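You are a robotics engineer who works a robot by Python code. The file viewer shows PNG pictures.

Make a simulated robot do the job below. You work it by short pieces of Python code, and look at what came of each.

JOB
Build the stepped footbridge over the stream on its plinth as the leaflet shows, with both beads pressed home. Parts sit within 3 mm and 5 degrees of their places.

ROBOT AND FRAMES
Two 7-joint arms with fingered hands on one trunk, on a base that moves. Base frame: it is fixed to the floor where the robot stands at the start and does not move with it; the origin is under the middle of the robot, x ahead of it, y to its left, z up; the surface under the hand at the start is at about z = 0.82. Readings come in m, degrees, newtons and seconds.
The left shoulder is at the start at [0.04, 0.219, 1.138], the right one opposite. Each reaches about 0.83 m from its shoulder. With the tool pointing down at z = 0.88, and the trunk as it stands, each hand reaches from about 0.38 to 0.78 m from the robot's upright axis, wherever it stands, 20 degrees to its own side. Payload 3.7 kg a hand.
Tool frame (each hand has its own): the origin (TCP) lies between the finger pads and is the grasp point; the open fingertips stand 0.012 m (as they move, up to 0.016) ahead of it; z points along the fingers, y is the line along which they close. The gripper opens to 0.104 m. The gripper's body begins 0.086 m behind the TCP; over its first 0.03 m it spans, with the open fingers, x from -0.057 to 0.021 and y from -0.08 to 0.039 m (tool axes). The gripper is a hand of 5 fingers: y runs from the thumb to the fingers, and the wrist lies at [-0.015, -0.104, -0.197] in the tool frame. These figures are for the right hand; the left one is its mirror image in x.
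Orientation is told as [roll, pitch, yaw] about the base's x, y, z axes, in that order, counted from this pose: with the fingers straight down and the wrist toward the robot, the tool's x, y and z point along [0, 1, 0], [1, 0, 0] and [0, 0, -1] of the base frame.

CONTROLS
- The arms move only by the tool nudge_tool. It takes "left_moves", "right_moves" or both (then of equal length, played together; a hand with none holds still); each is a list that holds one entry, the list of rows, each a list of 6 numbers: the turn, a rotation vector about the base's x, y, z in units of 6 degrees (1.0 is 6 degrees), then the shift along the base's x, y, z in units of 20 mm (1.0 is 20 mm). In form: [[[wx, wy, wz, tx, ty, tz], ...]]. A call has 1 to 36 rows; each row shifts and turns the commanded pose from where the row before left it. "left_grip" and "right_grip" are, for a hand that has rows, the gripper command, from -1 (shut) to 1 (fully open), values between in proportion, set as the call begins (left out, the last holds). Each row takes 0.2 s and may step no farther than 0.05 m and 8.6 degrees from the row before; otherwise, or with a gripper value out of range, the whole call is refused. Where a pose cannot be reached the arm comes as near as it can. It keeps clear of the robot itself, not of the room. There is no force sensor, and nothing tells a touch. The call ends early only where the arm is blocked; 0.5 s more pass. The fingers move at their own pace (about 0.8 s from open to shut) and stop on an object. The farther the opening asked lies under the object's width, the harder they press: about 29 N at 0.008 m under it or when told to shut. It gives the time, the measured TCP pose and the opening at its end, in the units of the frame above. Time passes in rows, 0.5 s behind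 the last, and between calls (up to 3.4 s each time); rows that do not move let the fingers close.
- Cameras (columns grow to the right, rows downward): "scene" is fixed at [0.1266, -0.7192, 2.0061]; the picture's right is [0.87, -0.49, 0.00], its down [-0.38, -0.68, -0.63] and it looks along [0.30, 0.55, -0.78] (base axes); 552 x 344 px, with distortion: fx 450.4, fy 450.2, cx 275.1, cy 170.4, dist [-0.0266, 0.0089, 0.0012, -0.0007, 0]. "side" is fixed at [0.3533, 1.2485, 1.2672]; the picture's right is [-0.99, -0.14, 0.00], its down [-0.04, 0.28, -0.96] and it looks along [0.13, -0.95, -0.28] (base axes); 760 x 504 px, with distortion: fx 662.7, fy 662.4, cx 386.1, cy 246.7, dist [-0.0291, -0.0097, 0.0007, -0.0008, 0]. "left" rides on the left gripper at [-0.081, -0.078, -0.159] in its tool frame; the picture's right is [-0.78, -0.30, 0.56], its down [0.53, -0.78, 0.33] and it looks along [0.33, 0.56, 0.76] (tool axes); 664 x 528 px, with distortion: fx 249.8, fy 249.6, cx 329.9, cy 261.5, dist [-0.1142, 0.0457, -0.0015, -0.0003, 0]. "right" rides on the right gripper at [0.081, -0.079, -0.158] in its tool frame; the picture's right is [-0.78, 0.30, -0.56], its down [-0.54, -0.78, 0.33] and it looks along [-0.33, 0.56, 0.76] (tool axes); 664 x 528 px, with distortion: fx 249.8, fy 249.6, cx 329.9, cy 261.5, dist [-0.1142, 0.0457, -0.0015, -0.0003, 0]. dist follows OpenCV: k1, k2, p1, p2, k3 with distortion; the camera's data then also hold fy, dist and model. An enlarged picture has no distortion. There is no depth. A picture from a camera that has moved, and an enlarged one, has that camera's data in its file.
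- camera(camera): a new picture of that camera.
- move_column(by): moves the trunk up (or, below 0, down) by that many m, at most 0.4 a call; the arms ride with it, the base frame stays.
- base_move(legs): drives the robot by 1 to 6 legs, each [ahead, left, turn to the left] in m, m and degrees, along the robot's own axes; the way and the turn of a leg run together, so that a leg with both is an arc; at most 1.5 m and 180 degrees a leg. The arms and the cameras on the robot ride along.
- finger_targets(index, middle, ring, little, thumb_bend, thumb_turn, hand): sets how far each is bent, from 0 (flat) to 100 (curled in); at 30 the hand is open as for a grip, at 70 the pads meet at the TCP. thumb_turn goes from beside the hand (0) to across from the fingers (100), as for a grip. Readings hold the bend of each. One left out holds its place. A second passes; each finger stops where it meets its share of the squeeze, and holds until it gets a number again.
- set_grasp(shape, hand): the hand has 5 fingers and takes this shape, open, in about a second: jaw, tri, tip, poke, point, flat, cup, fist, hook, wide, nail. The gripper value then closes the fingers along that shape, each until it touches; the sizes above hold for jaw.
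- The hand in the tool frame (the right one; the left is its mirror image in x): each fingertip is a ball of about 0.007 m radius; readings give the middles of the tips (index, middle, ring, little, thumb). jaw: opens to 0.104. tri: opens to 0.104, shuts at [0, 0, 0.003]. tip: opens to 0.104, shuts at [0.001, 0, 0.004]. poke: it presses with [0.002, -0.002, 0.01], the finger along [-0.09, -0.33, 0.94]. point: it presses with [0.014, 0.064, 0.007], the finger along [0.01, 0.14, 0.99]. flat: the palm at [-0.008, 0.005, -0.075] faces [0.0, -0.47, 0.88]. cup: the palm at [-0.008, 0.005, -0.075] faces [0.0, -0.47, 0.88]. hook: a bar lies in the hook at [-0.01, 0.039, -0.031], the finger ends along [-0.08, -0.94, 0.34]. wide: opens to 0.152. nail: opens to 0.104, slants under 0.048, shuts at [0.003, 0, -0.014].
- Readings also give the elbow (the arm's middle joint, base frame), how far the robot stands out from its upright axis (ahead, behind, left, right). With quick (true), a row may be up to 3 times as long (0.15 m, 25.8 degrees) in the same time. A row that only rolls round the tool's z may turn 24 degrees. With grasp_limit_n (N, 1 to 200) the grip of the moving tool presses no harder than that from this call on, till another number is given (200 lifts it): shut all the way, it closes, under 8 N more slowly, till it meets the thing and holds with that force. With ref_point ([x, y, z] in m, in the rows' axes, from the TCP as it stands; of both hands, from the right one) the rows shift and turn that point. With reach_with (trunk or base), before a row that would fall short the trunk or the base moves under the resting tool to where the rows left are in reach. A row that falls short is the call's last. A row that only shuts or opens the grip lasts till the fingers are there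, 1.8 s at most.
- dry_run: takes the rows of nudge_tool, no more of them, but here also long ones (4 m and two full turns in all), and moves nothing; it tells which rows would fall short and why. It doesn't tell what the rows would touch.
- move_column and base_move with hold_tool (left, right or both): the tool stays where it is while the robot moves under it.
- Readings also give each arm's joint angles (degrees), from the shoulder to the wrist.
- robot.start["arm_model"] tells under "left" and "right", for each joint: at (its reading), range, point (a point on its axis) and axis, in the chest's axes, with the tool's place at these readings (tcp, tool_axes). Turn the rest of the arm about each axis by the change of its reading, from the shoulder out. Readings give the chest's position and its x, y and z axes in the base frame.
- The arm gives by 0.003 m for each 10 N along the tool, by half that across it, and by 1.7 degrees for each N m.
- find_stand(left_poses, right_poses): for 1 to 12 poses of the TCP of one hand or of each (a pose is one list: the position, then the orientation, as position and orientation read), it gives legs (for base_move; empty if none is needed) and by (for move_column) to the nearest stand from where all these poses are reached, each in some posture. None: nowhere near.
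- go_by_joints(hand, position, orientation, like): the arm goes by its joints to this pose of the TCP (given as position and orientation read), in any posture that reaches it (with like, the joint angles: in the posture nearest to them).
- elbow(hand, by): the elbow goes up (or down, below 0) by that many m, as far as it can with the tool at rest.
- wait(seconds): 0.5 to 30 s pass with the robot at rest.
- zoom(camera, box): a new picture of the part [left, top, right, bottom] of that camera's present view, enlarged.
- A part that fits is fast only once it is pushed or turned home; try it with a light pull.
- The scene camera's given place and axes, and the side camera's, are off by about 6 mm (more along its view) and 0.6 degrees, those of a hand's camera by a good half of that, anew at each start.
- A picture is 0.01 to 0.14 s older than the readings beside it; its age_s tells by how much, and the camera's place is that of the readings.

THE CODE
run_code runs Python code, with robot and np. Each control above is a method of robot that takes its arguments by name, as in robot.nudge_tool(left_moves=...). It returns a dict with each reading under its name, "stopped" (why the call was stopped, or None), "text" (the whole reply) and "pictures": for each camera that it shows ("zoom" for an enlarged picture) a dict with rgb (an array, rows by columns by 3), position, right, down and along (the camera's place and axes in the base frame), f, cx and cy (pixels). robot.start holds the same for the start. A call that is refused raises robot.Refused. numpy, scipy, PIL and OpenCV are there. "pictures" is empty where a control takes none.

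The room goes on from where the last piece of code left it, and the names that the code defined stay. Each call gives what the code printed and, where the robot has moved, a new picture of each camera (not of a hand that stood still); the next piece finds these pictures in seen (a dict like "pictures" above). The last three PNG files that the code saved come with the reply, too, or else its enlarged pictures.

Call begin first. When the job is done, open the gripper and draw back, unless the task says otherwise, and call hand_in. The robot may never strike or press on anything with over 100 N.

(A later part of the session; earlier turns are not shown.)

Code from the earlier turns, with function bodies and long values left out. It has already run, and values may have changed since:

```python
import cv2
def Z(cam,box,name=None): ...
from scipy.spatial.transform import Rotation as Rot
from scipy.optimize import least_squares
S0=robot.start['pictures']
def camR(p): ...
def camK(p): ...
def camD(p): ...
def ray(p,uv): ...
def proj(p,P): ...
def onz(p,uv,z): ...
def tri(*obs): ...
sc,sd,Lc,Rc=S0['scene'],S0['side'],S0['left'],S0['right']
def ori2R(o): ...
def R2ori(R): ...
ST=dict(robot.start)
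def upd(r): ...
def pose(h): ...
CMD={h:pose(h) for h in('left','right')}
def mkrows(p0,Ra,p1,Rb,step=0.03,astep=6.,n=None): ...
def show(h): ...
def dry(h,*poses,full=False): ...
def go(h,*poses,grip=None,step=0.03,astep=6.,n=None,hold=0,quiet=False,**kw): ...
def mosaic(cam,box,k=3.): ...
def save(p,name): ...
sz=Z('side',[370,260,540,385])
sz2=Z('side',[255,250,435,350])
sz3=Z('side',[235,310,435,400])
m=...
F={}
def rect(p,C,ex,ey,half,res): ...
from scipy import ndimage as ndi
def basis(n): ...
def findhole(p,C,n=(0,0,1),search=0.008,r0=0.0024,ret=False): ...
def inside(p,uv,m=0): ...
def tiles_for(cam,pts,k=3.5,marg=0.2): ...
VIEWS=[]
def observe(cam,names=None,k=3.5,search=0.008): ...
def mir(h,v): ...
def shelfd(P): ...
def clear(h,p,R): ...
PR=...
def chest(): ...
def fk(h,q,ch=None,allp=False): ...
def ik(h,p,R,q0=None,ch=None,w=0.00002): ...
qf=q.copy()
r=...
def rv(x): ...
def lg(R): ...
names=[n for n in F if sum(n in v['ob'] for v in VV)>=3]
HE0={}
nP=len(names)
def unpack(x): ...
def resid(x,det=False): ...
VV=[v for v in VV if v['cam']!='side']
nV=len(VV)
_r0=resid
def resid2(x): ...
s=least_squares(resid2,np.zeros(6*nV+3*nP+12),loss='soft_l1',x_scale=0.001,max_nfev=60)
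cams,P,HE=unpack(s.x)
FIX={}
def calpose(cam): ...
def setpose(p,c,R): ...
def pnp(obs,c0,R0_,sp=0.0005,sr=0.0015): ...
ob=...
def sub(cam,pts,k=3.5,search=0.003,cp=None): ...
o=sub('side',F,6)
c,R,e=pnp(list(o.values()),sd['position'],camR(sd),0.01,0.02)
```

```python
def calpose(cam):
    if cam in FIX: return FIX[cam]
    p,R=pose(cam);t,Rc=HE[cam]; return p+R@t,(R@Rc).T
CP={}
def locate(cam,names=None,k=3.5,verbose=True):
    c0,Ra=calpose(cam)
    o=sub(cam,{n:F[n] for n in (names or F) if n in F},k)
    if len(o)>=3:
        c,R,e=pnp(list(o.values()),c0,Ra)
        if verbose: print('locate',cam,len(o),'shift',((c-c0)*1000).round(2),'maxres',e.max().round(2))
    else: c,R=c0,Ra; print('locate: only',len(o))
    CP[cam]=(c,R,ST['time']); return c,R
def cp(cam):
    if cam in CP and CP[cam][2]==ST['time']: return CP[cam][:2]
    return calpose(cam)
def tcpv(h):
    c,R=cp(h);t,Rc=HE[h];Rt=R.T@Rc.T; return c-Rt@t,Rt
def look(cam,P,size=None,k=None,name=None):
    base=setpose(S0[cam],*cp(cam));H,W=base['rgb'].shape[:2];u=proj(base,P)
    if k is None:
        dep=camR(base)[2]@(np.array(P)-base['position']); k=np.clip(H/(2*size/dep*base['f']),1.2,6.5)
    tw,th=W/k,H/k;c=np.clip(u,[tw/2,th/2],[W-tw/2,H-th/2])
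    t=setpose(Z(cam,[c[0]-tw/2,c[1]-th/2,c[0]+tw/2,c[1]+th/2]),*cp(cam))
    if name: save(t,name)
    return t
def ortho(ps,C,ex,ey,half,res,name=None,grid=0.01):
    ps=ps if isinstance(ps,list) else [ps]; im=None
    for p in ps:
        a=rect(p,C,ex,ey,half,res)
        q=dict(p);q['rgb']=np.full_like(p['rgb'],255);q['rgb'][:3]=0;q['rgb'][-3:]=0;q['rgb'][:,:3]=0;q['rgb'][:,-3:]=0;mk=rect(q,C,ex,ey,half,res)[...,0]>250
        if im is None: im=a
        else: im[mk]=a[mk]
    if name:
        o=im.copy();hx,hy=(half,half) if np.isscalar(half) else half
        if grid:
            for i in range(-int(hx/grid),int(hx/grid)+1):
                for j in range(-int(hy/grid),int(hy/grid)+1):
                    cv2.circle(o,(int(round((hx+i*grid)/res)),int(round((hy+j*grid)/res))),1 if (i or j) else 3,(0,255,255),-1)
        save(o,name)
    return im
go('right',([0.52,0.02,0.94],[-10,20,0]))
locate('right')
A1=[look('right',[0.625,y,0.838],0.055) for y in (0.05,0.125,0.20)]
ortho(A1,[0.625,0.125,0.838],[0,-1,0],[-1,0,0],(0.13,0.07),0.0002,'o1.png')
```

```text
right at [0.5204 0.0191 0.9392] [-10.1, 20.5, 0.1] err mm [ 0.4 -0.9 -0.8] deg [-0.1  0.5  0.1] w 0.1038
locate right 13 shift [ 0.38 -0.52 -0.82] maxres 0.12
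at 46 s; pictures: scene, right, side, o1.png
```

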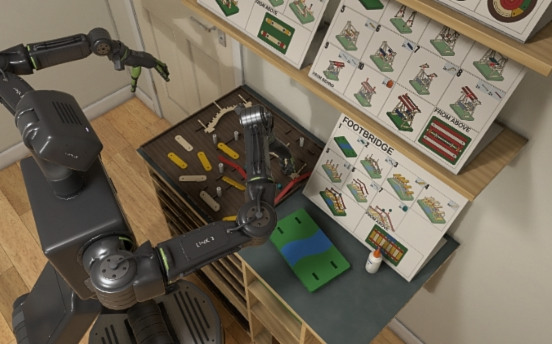

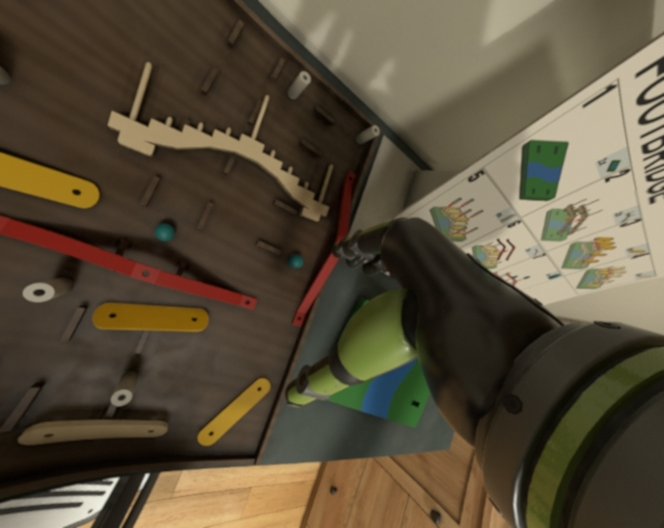

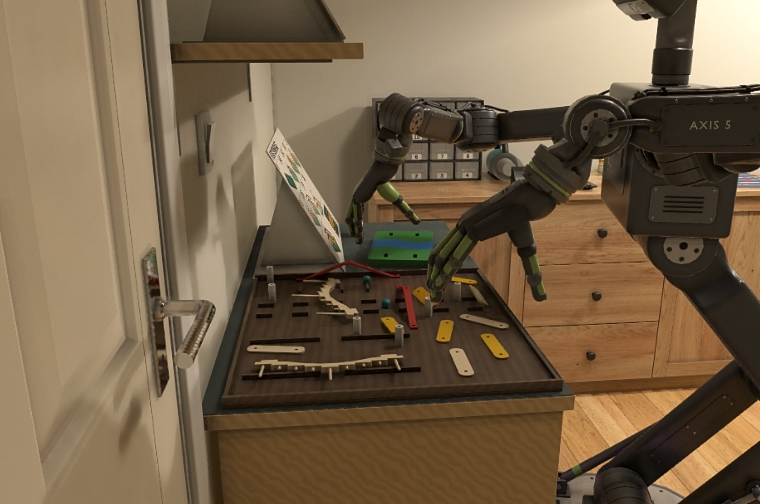

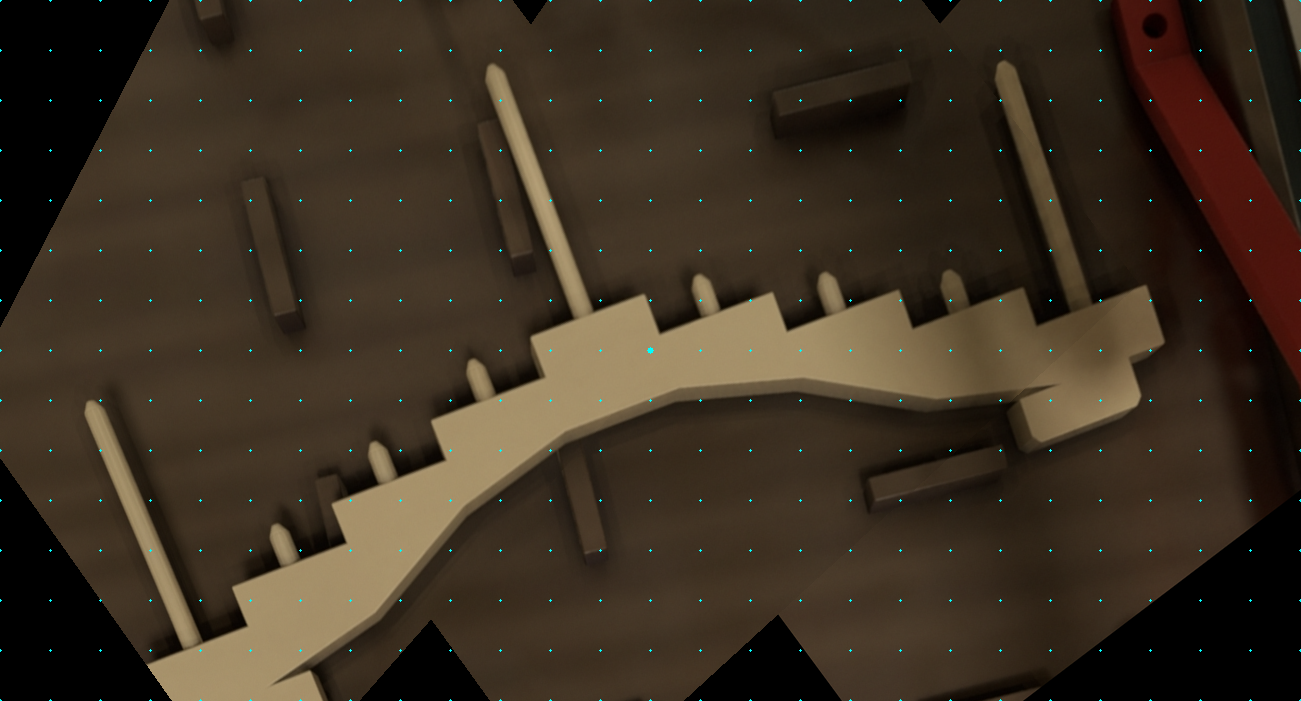

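```python
def o2w(uv,C,ex,ey,half,res):
    hx,hy=(half,half) if np.isscalar(half) else half
    return np.array(C)+(uv[0]*res-hx)*np.array(ex)+(uv[1]*res-hy)*np.array(ey)
def fitpts(obs,p0,Ra):
    # obs: (model point, camera centre, world point on the ray)
    def f(x):
        R=rv(x[3:])@Ra;r=[]
        for mp,c,w in obs:
            d=(w-c)/np.linalg.norm(w-c);X=p0+x[:3]+R@mp-c;r.append(X-d*(d@X))
        return np.concatenate(r)*1000
    s=least_squares(f,np.zeros(6),loss='soft_l1',f_scale=0.3,x_scale=0.001)
    return p0+s.x[:3],rv(s.x[3:])@Ra,np.linalg.norm(s.fun.reshape(-1,3),axis=1)
cs={(-12,0):(531,337),(12,0):(644,294),(12,-8):(660,333),(36,-8):(772,292),(36,-16):(788,331),(60,-16):(899,290),(60,-24):(913,328),(84,-24):(1023,288),(84,-32):(1037,326),(108,-32):(1146,285),(-12,-8):(546,377),(-36,-8):(431,421),(-36,-16):(447,460),(-60,-16):(332,504),(-60,-24):(347,543),(-84,-24):(233,587),(-84,-32):(248,626)}
# stringer frame: x along its length, z up (posts), y across; origin at the foot of the middle post
obs=[(np.array([u,-4,w])/1000,A1[0]['position'],o2w(q,[0.625,0.125,0.838],[0,-1,0],[-1,0,0],(0.13,0.07),0.0002)) for (u,w),q in cs.items()]
Ra=np.array([[0.36,-0.93,0],[0,0,-1],[0.93,0.36,0]]).T;Ra=Rot.from_matrix(Ra).as_matrix()
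p1,R1,e=fitpts(obs,np.array([0.63,0.137,0.838]),Ra); print(p1,R1,e.round(2))
A1+=[look('right',p1+R1@np.array([x,0,-0.025]),0.04) for x in(-0.09,0.09)]
ortho(A1,p1+R1@[0,-0.004,0],R1[:,0],-R1[:,2],(0.12,0.06),0.00016,'o1.png')
s1=look('side',p1,k=6,name='s1.png')
```

```text
[0.6291 0.1374 0.8401] [[ 0.3682  0.0895  0.9254]
 [-0.929   0.0764  0.3622]
 [-0.0383 -0.9931  0.1113]] [0.06 0.22 0.23 0.19 0.18 0.12 0.16 0.19 0.09 0.07 0.03 0.13 0.05 0.1  0.11 0.17 0.07]
at 46 s; pictures: o1.png, s1.png
```

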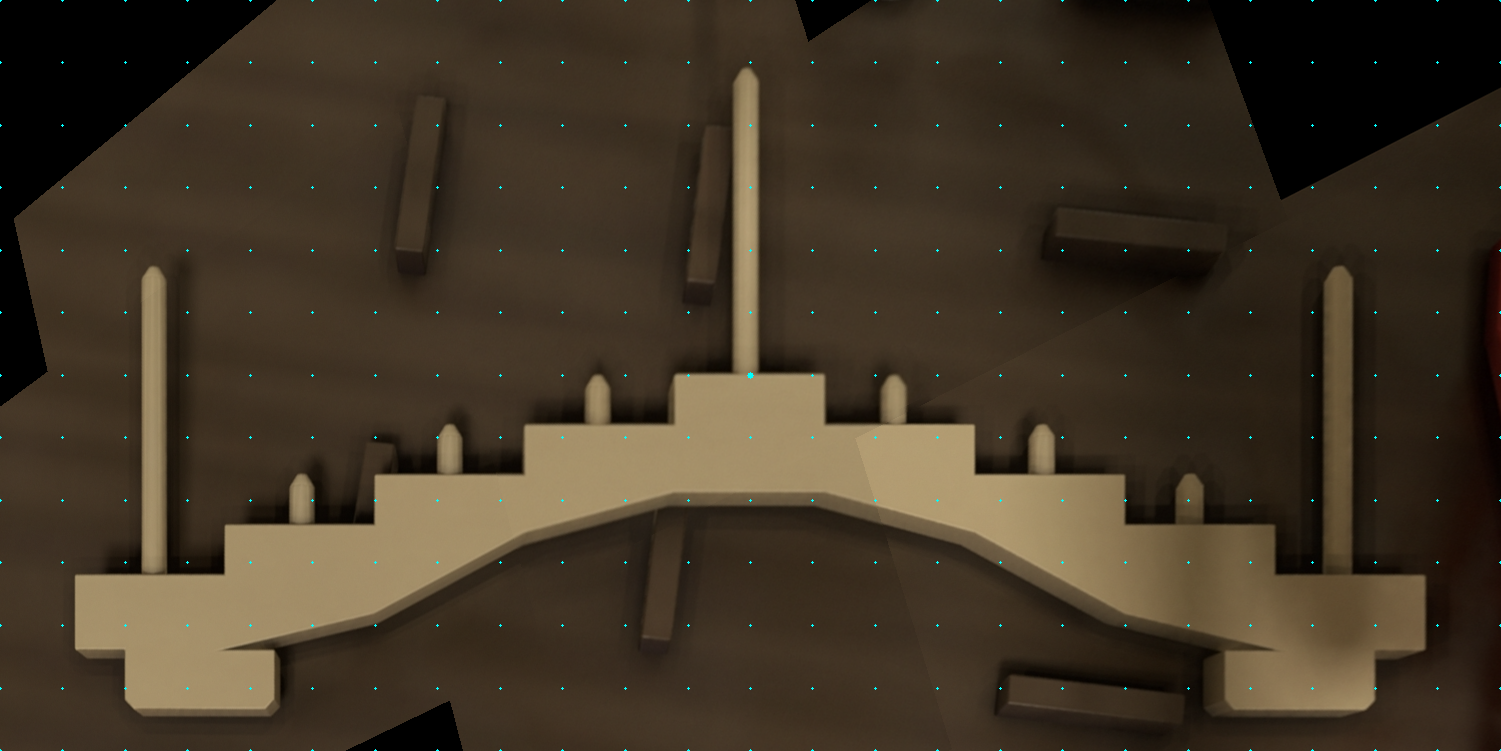

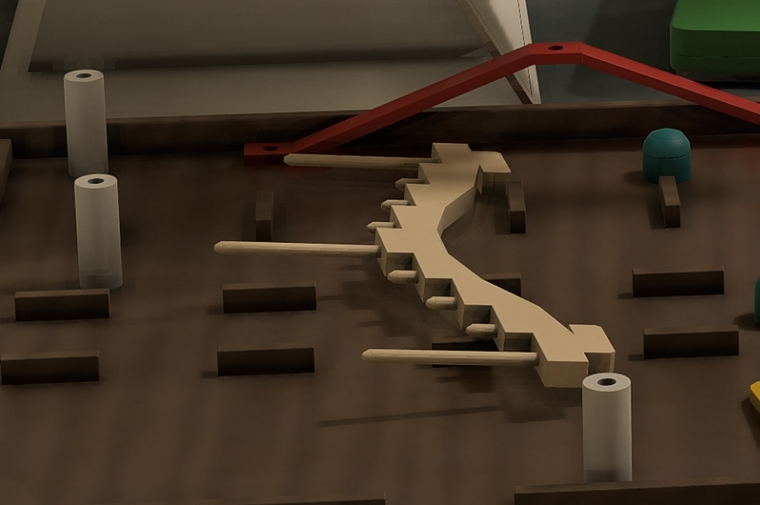

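```python
ST1=(p1,R1)
dry('right',([0.50,-0.12,0.99],[0,10,20]),([0.52,-0.29,0.98],[0,15,35]))
go('right',([0.50,-0.12,0.99],[0,10,20]),([0.52,-0.29,0.98],[0,15,35]))
locate('right')
ex=np.array([0.245,-0.9695,0]);ey=np.array([-0.9695,-0.245,0])
PA=[look('right',np.array([0.53,-0.2,0.845])+ex*a+ey*b,0.06) for a in(-0.085,0,0.085) for b in(-0.035,0.035)]
ortho(PA,[0.53,-0.2,0.845],ex,ey,(0.15,0.1),0.00025,'o1.png')
s1=look('side',[0.53,-0.2,0.845],k=6,name='s1.png')
```

```text
every row is in reach
right fingertips at the last pose, as now bent (base frame): [[0.562, -0.253, 0.962], [0.572, -0.267, 0.961], [0.583, -0.28, 0.965], [0.594, -0.291, 0.984], [0.473, -0.323, 0.993]]
right at [ 0.5183 -0.2908  0.9816] [-0.1, 14.9, 34.7] err mm [-1.7 -0.8  1.6] deg [-0.  -0.1 -0.3] w 0.1038
locate right 4 shift [ 0.75 -0.98 -0.53] maxres 0.04
at 49 s; pictures: scene, right, side, o1.png, s1.png
```

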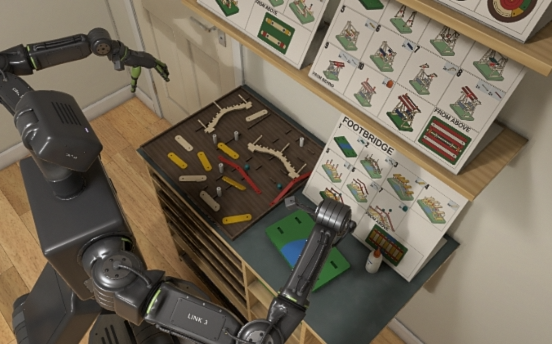

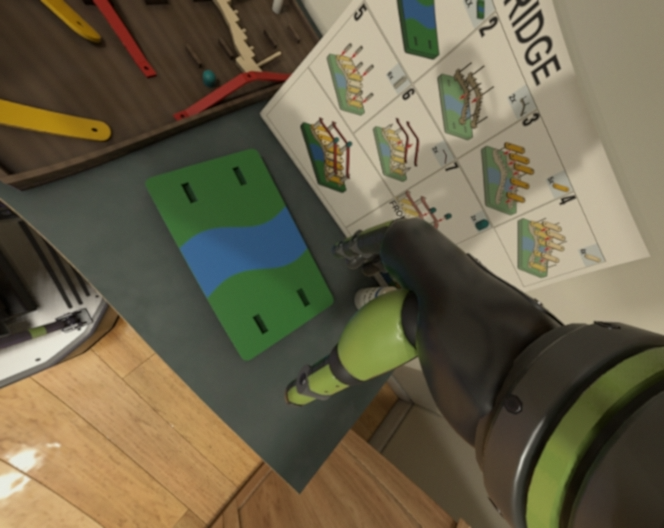

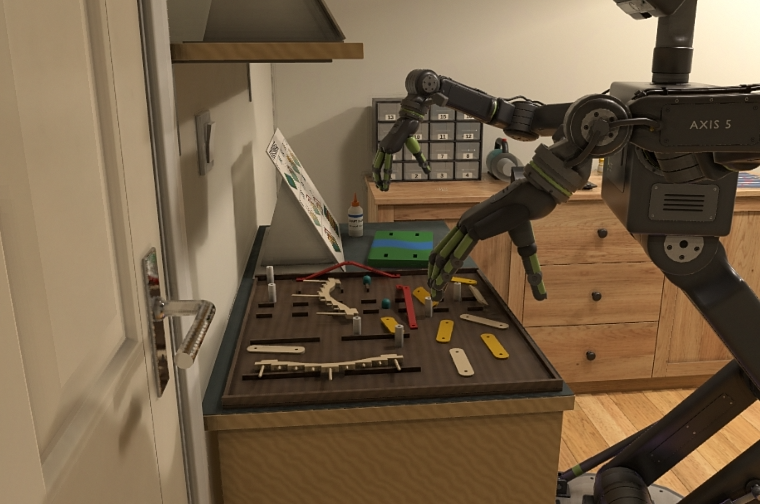

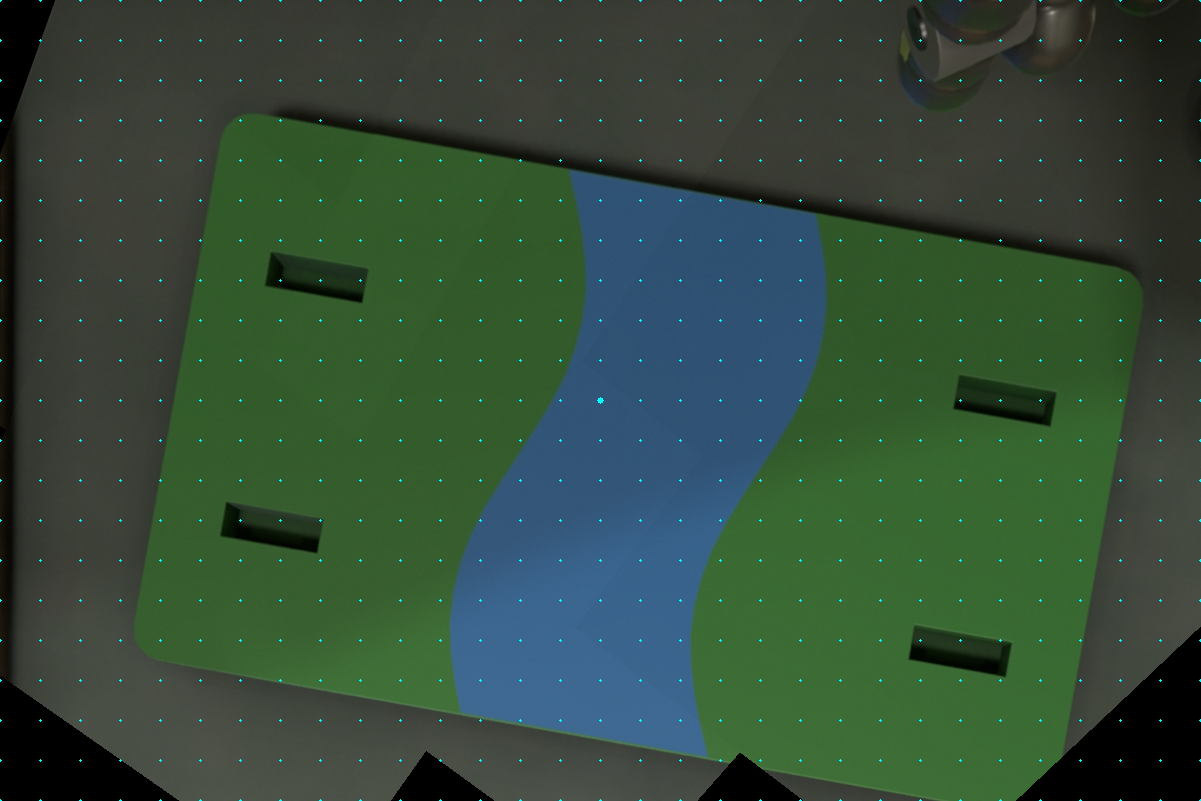

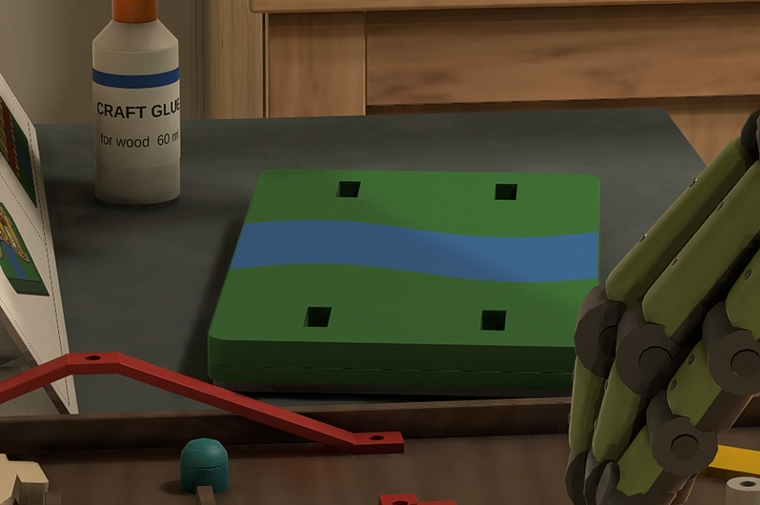

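```python
def pj(p,P):
    Q=(np.atleast_2d(P)-p['position'])@np.array([p['right'],p['down'],p['along']]).T
    return Q[:,:2]/Q[:,2:]*p['f']+[p['cx'],p['cy']],Q[:,2]
def poly(pts,closed=True,ds=0.0015,trim=0.0007):
    pts=np.array(pts,float)/1000;out=[]
    for a,b in zip(pts,np.roll(pts,-1,0)) if closed else zip(pts[:-1],pts[1:]):
        L=np.linalg.norm(b-a);t=(b-a)/L
        if L<2.2*trim: continue
        for s_ in np.linspace(trim,L-trim,max(2,int(L/ds))): out.append(np.r_[a+t*s_,t,0])
    return np.array(out)
def circ(c,r,n=24,a0=0,a1=360):
    th=np.radians(np.linspace(a0,a1,n,endpoint=False));return np.c_[(c[0]+r*np.cos(th))/1000,(c[1]+r*np.sin(th))/1000,np.full(n,c[2]/1000),-np.sin(th),np.cos(th),0*th,0*th]
def cyl(x,y,z0,z1,r,ds=1.5):
    return np.array([[x/1000,y/1000,z/1000,0,0,1,sg*r/1000] for z in np.arange(z0,z1,ds) for sg in(-1,1)])
def mpts(E,p,R,pic):
    X=p+E[:,:3]@R.T;T=E[:,3:6]@R.T
    if np.any(E[:,6]):
        v=X-pic['position'];n=np.cross(T,v);nn=np.linalg.norm(n,axis=1,keepdims=True);n/=nn
        X=X+n*E[:,6:7]
    return X,T
def prep(pic):
    if 'g' not in pic: pic['g']=cv2.GaussianBlur(np.sqrt(pic['rgb'].astype(np.float32)+4)*16,(0,0),0.9)
    return pic['g']
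def edgefit(model,pics,p,R,ws=(0.0015,0.0008,0.0004,0.0003),sp=0.005,sr=0.05,thr=1.0,dof=None,draw=None,verbose=True):
    p0,Ra=np.array(p,float),R.copy();x=np.zeros(6);free=np.ones(6,bool) if dof is None else np.array(dof,bool)
    for w in ws:
        M=[];p,R=p0+x[:3],rv(x[3:])@Ra
        for pic in pics:
            E=model(R.T@(pic['position']-p)) if callable(model) else model
            X,T=mpts(E,p,R,pic);u,dep=pj(pic,X);u2,_=pj(pic,X+T*1e-4);t=u2-u;t/=np.linalg.norm(t,axis=1,keepdims=True)+1e-12;n=np.c_[-t[:,1],t[:,0]]
            H,W=pic['rgb'].shape[:2];wp=max(2.5,w*pic['f']/np.median(dep));ok=(dep>0.02)&(u[:,0]>wp+3)&(u[:,0]<W-wp-3)&(u[:,1]>wp+3)&(u[:,1]<H-wp-3)
            if 'mask' in pic: ok[ok]&=pic['mask'][u[ok,1].astype(int),u[ok,0].astype(int)]
            if ok.sum()==0: continue
            E,u,n,t,dep=E[ok],u[ok],n[ok],t[ok],dep[ok];ss=np.arange(-wp-1,wp+1.01,0.25);g=prep(pic);pr=0
            for dt in(-1.5,0,1.5):
                q=u[:,None]+ss[None,:,None]*n[:,None]+dt*t[:,None];pr=pr+cv2.remap(g,q[...,0].astype(np.float32),q[...,1].astype(np.float32),cv2.INTER_LINEAR)/3
            d=np.linalg.norm(pr[:,4:]-pr[:,:-4],axis=2);s2=ss[2:-2];d=ndi.gaussian_filter1d(d,2,axis=1)
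            i=(d*np.exp(-0.5*(s2/wp/1.2)**2)).argmax(1)
            for _ in range(12):
                ar=np.arange(len(i));l=d[ar,np.maximum(i-1,0)];r_=d[ar,np.minimum(i+1,len(s2)-1)];c_=d[ar,i];i=np.clip(i+(r_>c_)*(r_>=l)-1*((l>c_)&(l>r_)),0,len(s2)-1)
            st=d[np.arange(len(i)),i];gd=(i>0)&(i<len(s2)-1)&(st>thr)
            M.append((pic,E[gd],(u+s2[i][:,None]*n)[gd],n[gd],np.minimum(st[gd]/6,1)**0.5,ok.sum()))
        def f(y):
            xx=x.copy();xx[free]=y;p,R=p0+xx[:3],rv(xx[3:])@Ra;r=[]
            for pic,E,U,n,wt,_ in M:
                if len(E): u,dep=pj(pic,mpts(E,p,R,pic)[0]);r.append(((u-U)*n).sum(1)*dep/pic['f']*wt/max(w/4,0.0001))
            return np.concatenate(r+[xx[:3]/sp,xx[3:]/sr])
        s=least_squares(f,x[free],loss='cauchy',x_scale=0.001);x[free]=s.x
    p,R=p0+x[:3],rv(x[3:])@Ra;r=np.abs(s.fun[:-6])*max(w/4,0.0001)*1000
    if verbose: print('edgefit inl %d/%d med %.3f mm'%((r<0.15).sum(),sum(m_[5] for m_ in M),np.median(r)),'d',(x[:3]*1000).round(2),np.degrees(x[3:]).round(2))
    if draw: save(np.hstack([overlay(q,model,p,R) for q in pics[:2]]) if len({q['rgb'].shape for q in pics[:2]})==1 else overlay(pics[0],model,p,R),draw)
    return p,R
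def overlay(pic,model,p,R,col=(0,255,255),im=None):
    im=pic['rgb'].copy() if im is None else im
    E=model(R.T@(pic['position']-p)) if callable(model) else model
    u,dep=pj(pic,mpts(E,p,R,pic)[0])
    for a,d in zip(u,dep):
        if d>0 and inside(pic,a): cv2.circle(im,(int(round(a[0]*4)),int(round(a[1]*4))),3,col,-1,cv2.LINE_AA,2)
    return im
def slots(a=12.3,b=4.3): return np.vstack([poly([(sx*88+i*a,sy*32+j*b,0) for i,j in((-1,-1),(1,-1),(1,1),(-1,1))]) for sx in(-1,1) for sy in(-1,1)])
cs={(-88,32):[(272,253),(368,270),(362,302),(266,285)],(-88,-32):[(227,502),(323,519),(317,552),(221,535)],(88,32):[(961,376),(1056,393),(1050,426),(954,408)],(88,-32):[(915,626),(1012,643),(1005,676),(909,659)]}
obs=[(np.array([u,w,0])/1000,PA[0]['position'],o2w(np.mean(q,0),[0.53,-0.2,0.845],ex,ey,(0.15,0.1),0.00025)) for (u,w),q in cs.items()]
pp,Rp,e=fitpts(obs,np.array([0.52,-0.21,0.845]),rv([0,0,np.radians(-86)]));print(pp,Rp,e)
PS=[look('right',pp+Rp@np.array([a,0,0]),0.045) for a in(-0.088,0.088)]
pp,Rp=edgefit(slots(),PS+[s1],pp,Rp,draw='o1.png');print(pp,np.degrees(Rot.from_matrix(Rp).as_euler('xyz')))
ortho(PA+PS,pp,Rp[:,0],-Rp[:,1],(0.13,0.08),0.00025,'o2.png')
```

```text
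[ 0.5173 -0.213   0.8429] [[ 0.0691  0.9976  0.0029]
 [-0.9976  0.0691  0.0031]
 [ 0.0029 -0.0031  1.    ]] [0.0624 0.0591 0.0216 0.0058]
edgefit inl 281/336 med 0.062 mm d [ 0.18  0.19 -0.45] [ 0.19 -0.17  0.07]
[ 0.5175 -0.2128  0.8425] [  0.0036   0.0085 -85.9617]
at 49 s; pictures: o1.png, o2.png
```

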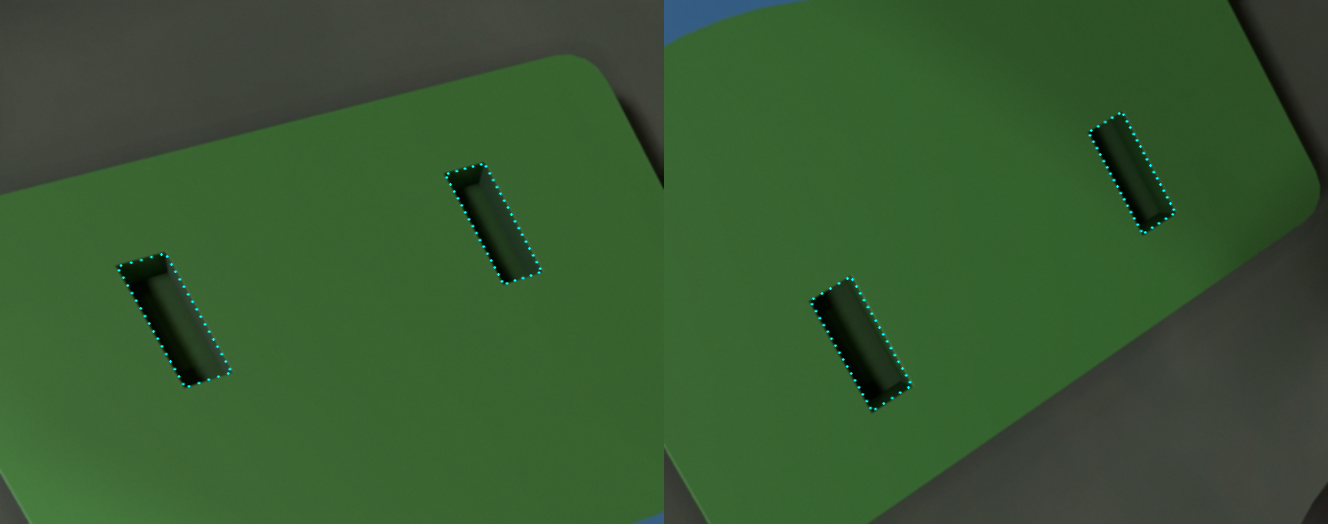

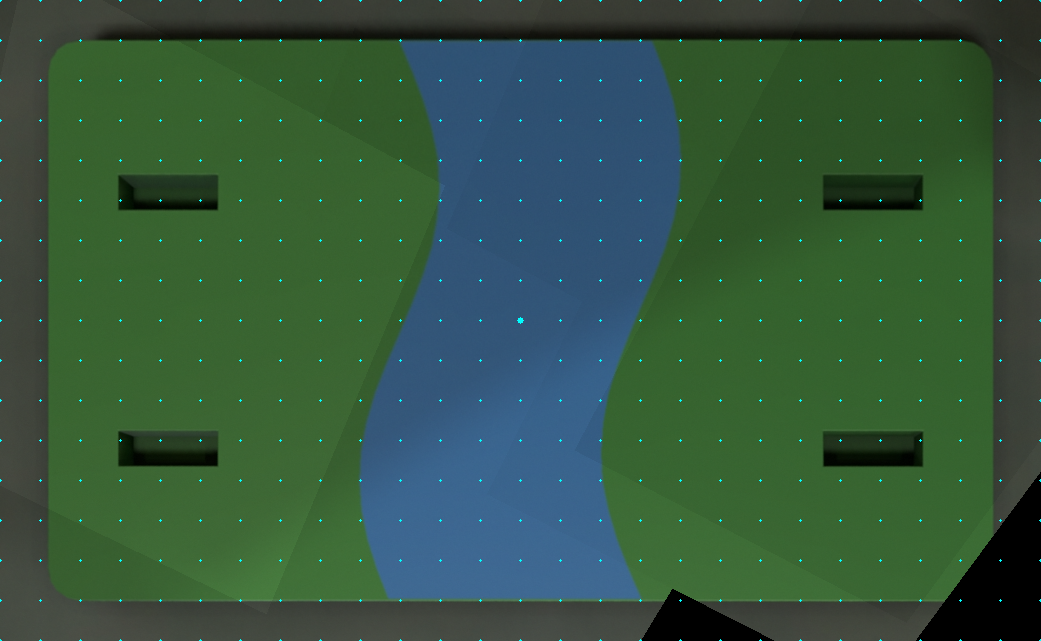

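```python
PLI=(pp,Rp)
def grip(h,g,**kw):
    r=upd(robot.nudge_tool(**{h+'_moves':[[[0.]*6]],h+'_grip':float(g)},**kw)); return r
def shape(h,s): return upd(robot.set_grasp(shape=s,hand=h))
def tips(h): return np.array(ST[h+'_fingertips'])
go('right',([0.55,-0.15,0.97],[0,0,0]))
ims=[]
for sh in('tri','tip','nail'):
    shape('right',sh); row=[]
    for w in(0.026,0.008):
        grip('right',w/0.104*2-1); print(sh,w,ST['right_gripper_width'],ST['right_bend'],(tips('right')*1000).round(1).tolist())
        p,R=pose('right');t=look('side',p+[-0.01,0,0.05],k=6); row.append(ortho(t,p+[-0.01,0,0.04],[1,0,0],[0,0,-1],(0.07,0.065),0.0003))
        t=look('right',p+[0,0,0.01],k=3); row.append(cv2.resize(t['rgb'],(545,row[-1].shape[0])))
    ims.append(np.hstack(row))
save(cv2.resize(np.vstack(ims),None,fx=0.8,fy=0.8,interpolation=cv2.INTER_AREA),'o1.png')
```

```text
right at [ 0.5477 -0.1493  0.9686] [-0.1, -0.2, 0.1] err mm [-2.3  0.7 -1.4] deg [-0.1 -0.2  0.1] w 0.1038
tri 0.026 0.0254 [60.0, 60.0, 95.0, 96.0, 60.0, 100.0] [[8.8, 19.8, 4.0], [-9.6, 18.7, 3.7], [-25.3, -6.7, -54.3], [-36.8, -7.6, -61.8], [-0.2, -19.6, 2.4]]
tri 0.008 0.0072 [68.0, 69.0, 95.0, 97.0, 67.0, 100.0] [[8.8, 9.9, 2.8], [-9.0, 9.2, 3.1], [-25.2, -7.3, -55.7], [-36.2, -8.7, -62.3], [-0.6, -9.2, 2.0]]
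tip 0.026 0.0246 [61.0, 93.0, 95.0, 96.0, 61.0, 100.0] [[0.2, 17.9, 3.9], [-9.1, -3.7, -47.0], [-24.8, -7.0, -55.6], [-37.8, -7.9, -61.8], [-0.5, -20.5, 2.3]]
tip 0.008 0.009 [71.0, 94.0, 96.0, 97.0, 67.0, 100.0] [[1.9, 5.7, 1.7], [-8.8, -4.0, -49.1], [-25.1, -8.0, -56.6], [-35.6, -7.9, -63.0], [-0.3, -6.6, 1.2]]
nail 0.026 0.0246 [72.0, 94.0, 96.0, 97.0, 50.0, 100.0] [[2.6, 17.3, -15.7], [-8.7, -3.8, -48.3], [-24.8, -7.4, -56.4], [-37.0, -8.6, -62.7], [2.3, -18.8, -16.6]]
nail 0.008 0.0092 [74.0, 93.0, 95.0, 96.0, 50.0, 100.0] [[4.0, 11.8, -15.0], [-8.3, -4.2, -46.8], [-24.8, -7.4, -56.4], [-36.0, -8.0, -61.9], [2.3, -12.3, -14.9]]
at 63 s; pictures: scene, right, side, o1.png
```

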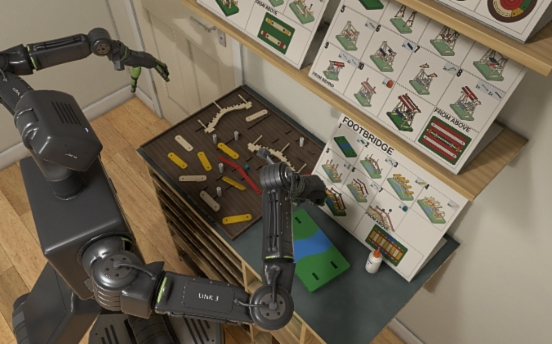

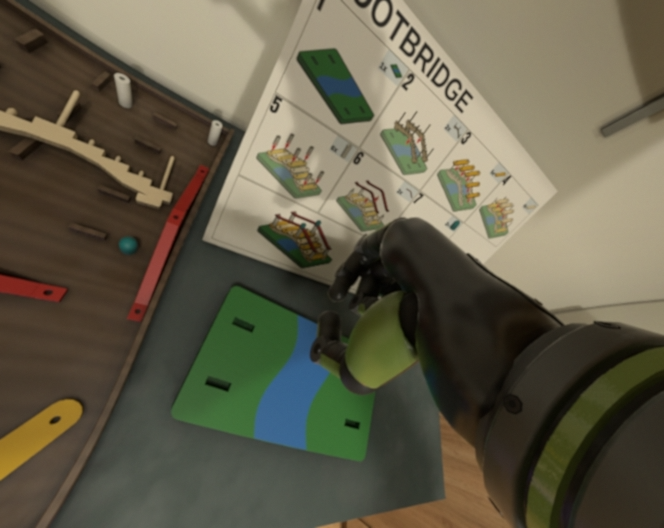

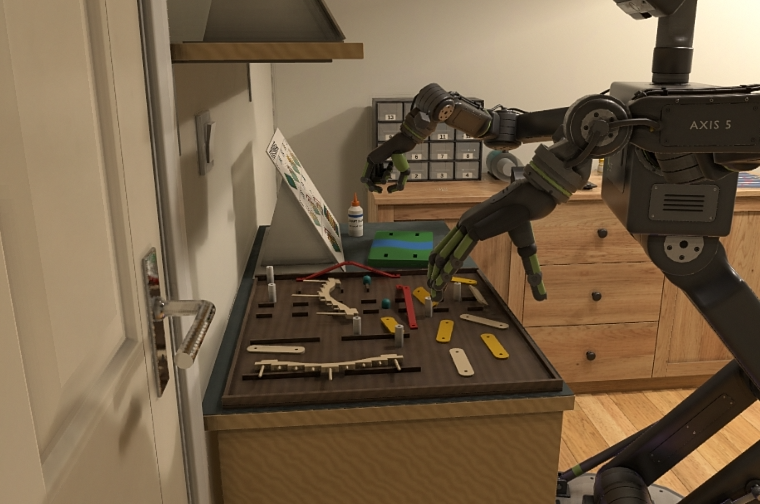

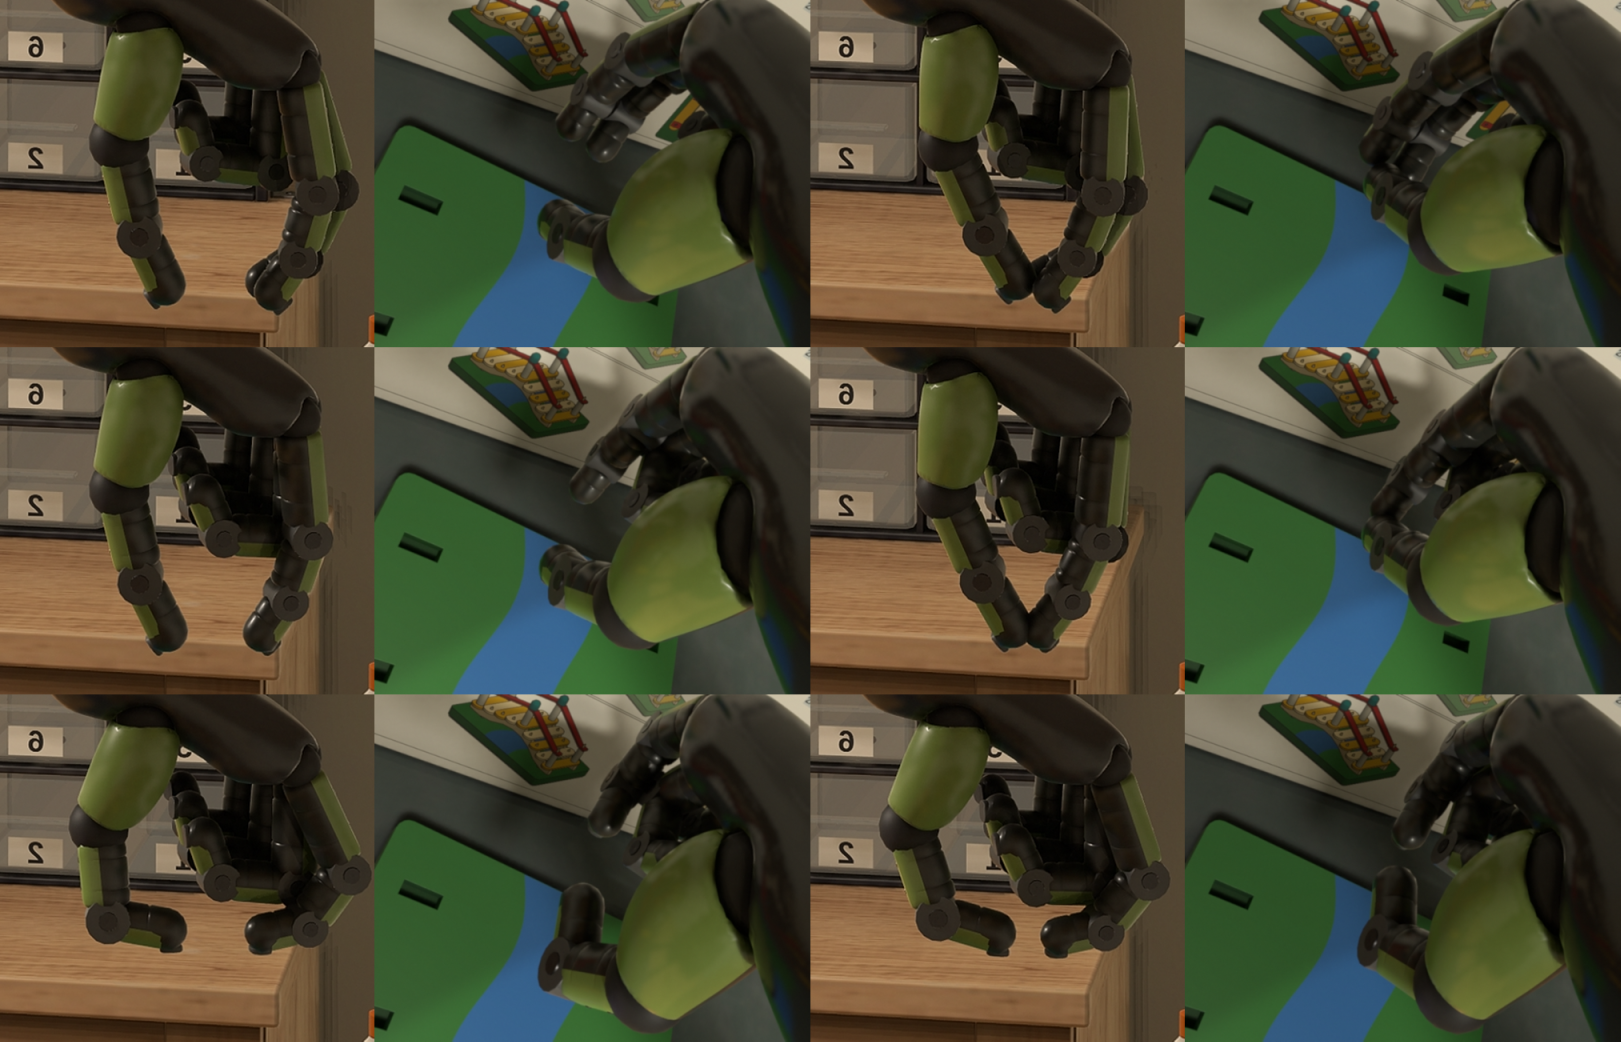

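```python
def rrect(a,b,r,z=0,ds=0.003):
    E=[poly([(-a+r,s*b,z),(a-r,s*b,z)],False,ds) for s in(-1,1)]+[poly([(s*a,-b+r,z),(s*a,b-r,z)],False,ds) for s in(-1,1)]
    E+=[circ((sx*(a-r),sy*(b-r),z),r,4,a0+10,a0+100) for sx,sy,a0 in((1,1,0),(-1,1,90),(-1,-1,180),(1,-1,270))]
    return np.vstack(E)
PLM=slots(12.4,4.3)
def relocate(cam,pics,model,ref,**kw):
    # camera pose from a model whose place is known
    p,R=edgefit(model,pics,*ref,**kw); dR=ref[1]@R.T; c,Rc=pics[0]['position'],camR(pics[0])
    c2=ref[0]+dR@(c-p);R2=Rc@dR.T; CP[cam]=(c2,R2,ST['time'])
    for q in pics: q['position']=c2;q['right'],q['down'],q['along']=R2
    return c2,R2
def locpl(cam,**kw):
    CP.pop(cam,None); ps=[look(cam,PLI[0]+PLI[1]@np.array([a,0,0]),0.05) for a in(-0.088,0.088)]
    relocate(cam,ps,PLM,PLI,sp=0.001,sr=0.002,**kw); return ps
shape('right','tri');grip('right',-0.5)
b=np.array([0.55,-0.30,0.95]);go('right',(b,[0,0,5]))
for d in [(0,0,0),(0,0,0),(1,0,0),(2,0,0),(2,1,0),(2,2,0),(2,2,-1),(1,2,-1),(1,1,-1),(1,1,-10),(1,1,-20)]:
    go('right',(b+np.array(d)/1000,None),quiet=True); locpl('right',verbose=False); p,R=tcpv('right')
    print(d,'vision',((p-b)*1000).round(2),R2ori(R).round(2),'reading',((pose('right')[0]-b)*1000).round(1),ST['right_orientation'],ST['chest position'])
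def drawtips(pic,h,im=None):
    im=pic['rgb'].copy() if im is None else im;p,R=tcpv(h)
    u,dep=pj(pic,p+tips(h)@R.T)
    for a,d in zip(u,dep): cv2.circle(im,(int(a[0]*4),int(a[1]*4)),int(0.007*pic['f']/d*4),(255,0,255),1,cv2.LINE_AA,2)
    return im
t=look('right',tcpv('right')[0],k=5);t2=look('side',tcpv('right')[0],k=6.5);save(drawtips(t,'right'),'o1.png');save(drawtips(t2,'right'),'o2.png')
```

```text
right at [ 0.5497 -0.299   0.9495] [-0.2, 0.0, 5.1] err mm [-0.3  1.  -0.5] deg [-0.2 -0.   0.1] w 0.0255
(0, 0, 0) vision [-0.17  0.43 -0.65] [-0.19  0.01  5.06] reading [-0.5  1.2 -0.6] [-0.2, 0.0, 5.0] [0.0004, 0.0019, 1.1405]
(0, 0, 0) vision [-0.26  0.42 -0.62] [-0.19  0.01  5.06] reading [-0.5  1.3 -0.5] [-0.2, 0.0, 5.0] [0.0004, 0.0019, 1.1405]
(1, 0, 0) vision [ 0.8  -0.24 -1.23] [-0.18  0.    5.08] reading [-0.4 -0.2 -1.2] [-0.2, 0.0, 5.1] [0.0005, 0.0018, 1.1405]
(2, 0, 0) vision [ 1.29  0.4  -0.94] [-0.18  0.    5.07] reading [ 0.1  0.3 -0.9] [-0.2, 0.0, 5.0] [0.0005, 0.0019, 1.1405]
(2, 1, 0) vision [ 1.68  0.9  -0.68] [-0.18  0.    5.07] reading [-0.1  2.7 -0.5] [-0.2, 0.0, 5.1] [0.0005, 0.0019, 1.1405]
(2, 2, 0) vision [ 1.57  1.81 -0.46] [-0.18  0.02  5.05] reading [1.1 2.6 0. ] [-0.2, 0.0, 5.0] [0.0004, 0.0019, 1.1405]
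(2, 2, -1) vision [ 1.59  2.07 -0.28] [-0.19  0.01  5.06] reading [1.2 2.7 0.2] [-0.2, 0.0, 5.0] [0.0005, 0.0019, 1.1405]
(1, 2, -1) vision [ 1.32  2.21 -0.94] [-0.18 -0.    5.07] reading [-0.4  2.5 -0.9] [-0.2, 0.0, 5.0] [0.0005, 0.0019, 1.1405]
(1, 1, -1) vision [ 1.75  1.34 -2.05] [-0.19  0.02  5.07] reading [ 0.5  1.5 -2.6] [-0.2, 0.0, 5.1] [0.0005, 0.0019, 1.1405]
(1, 1, -10) vision [  0.32   1.65 -11.15] [-0.17  0.04  5.03] reading [  0.9   1.1 -11. ] [-0.2, 0.0, 5.0] [0.0004, 0.0019, 1.1405]
(1, 1, -20) vision [  1.09   2.05 -19.52] [-0.18 -0.08  5.12] reading [  1.1   2.7 -19.2] [-0.2, -0.1, 5.1] [0.0003, 0.0018, 1.1408]
at 73 s; pictures: scene, right, side, o1.png, o2.png
```

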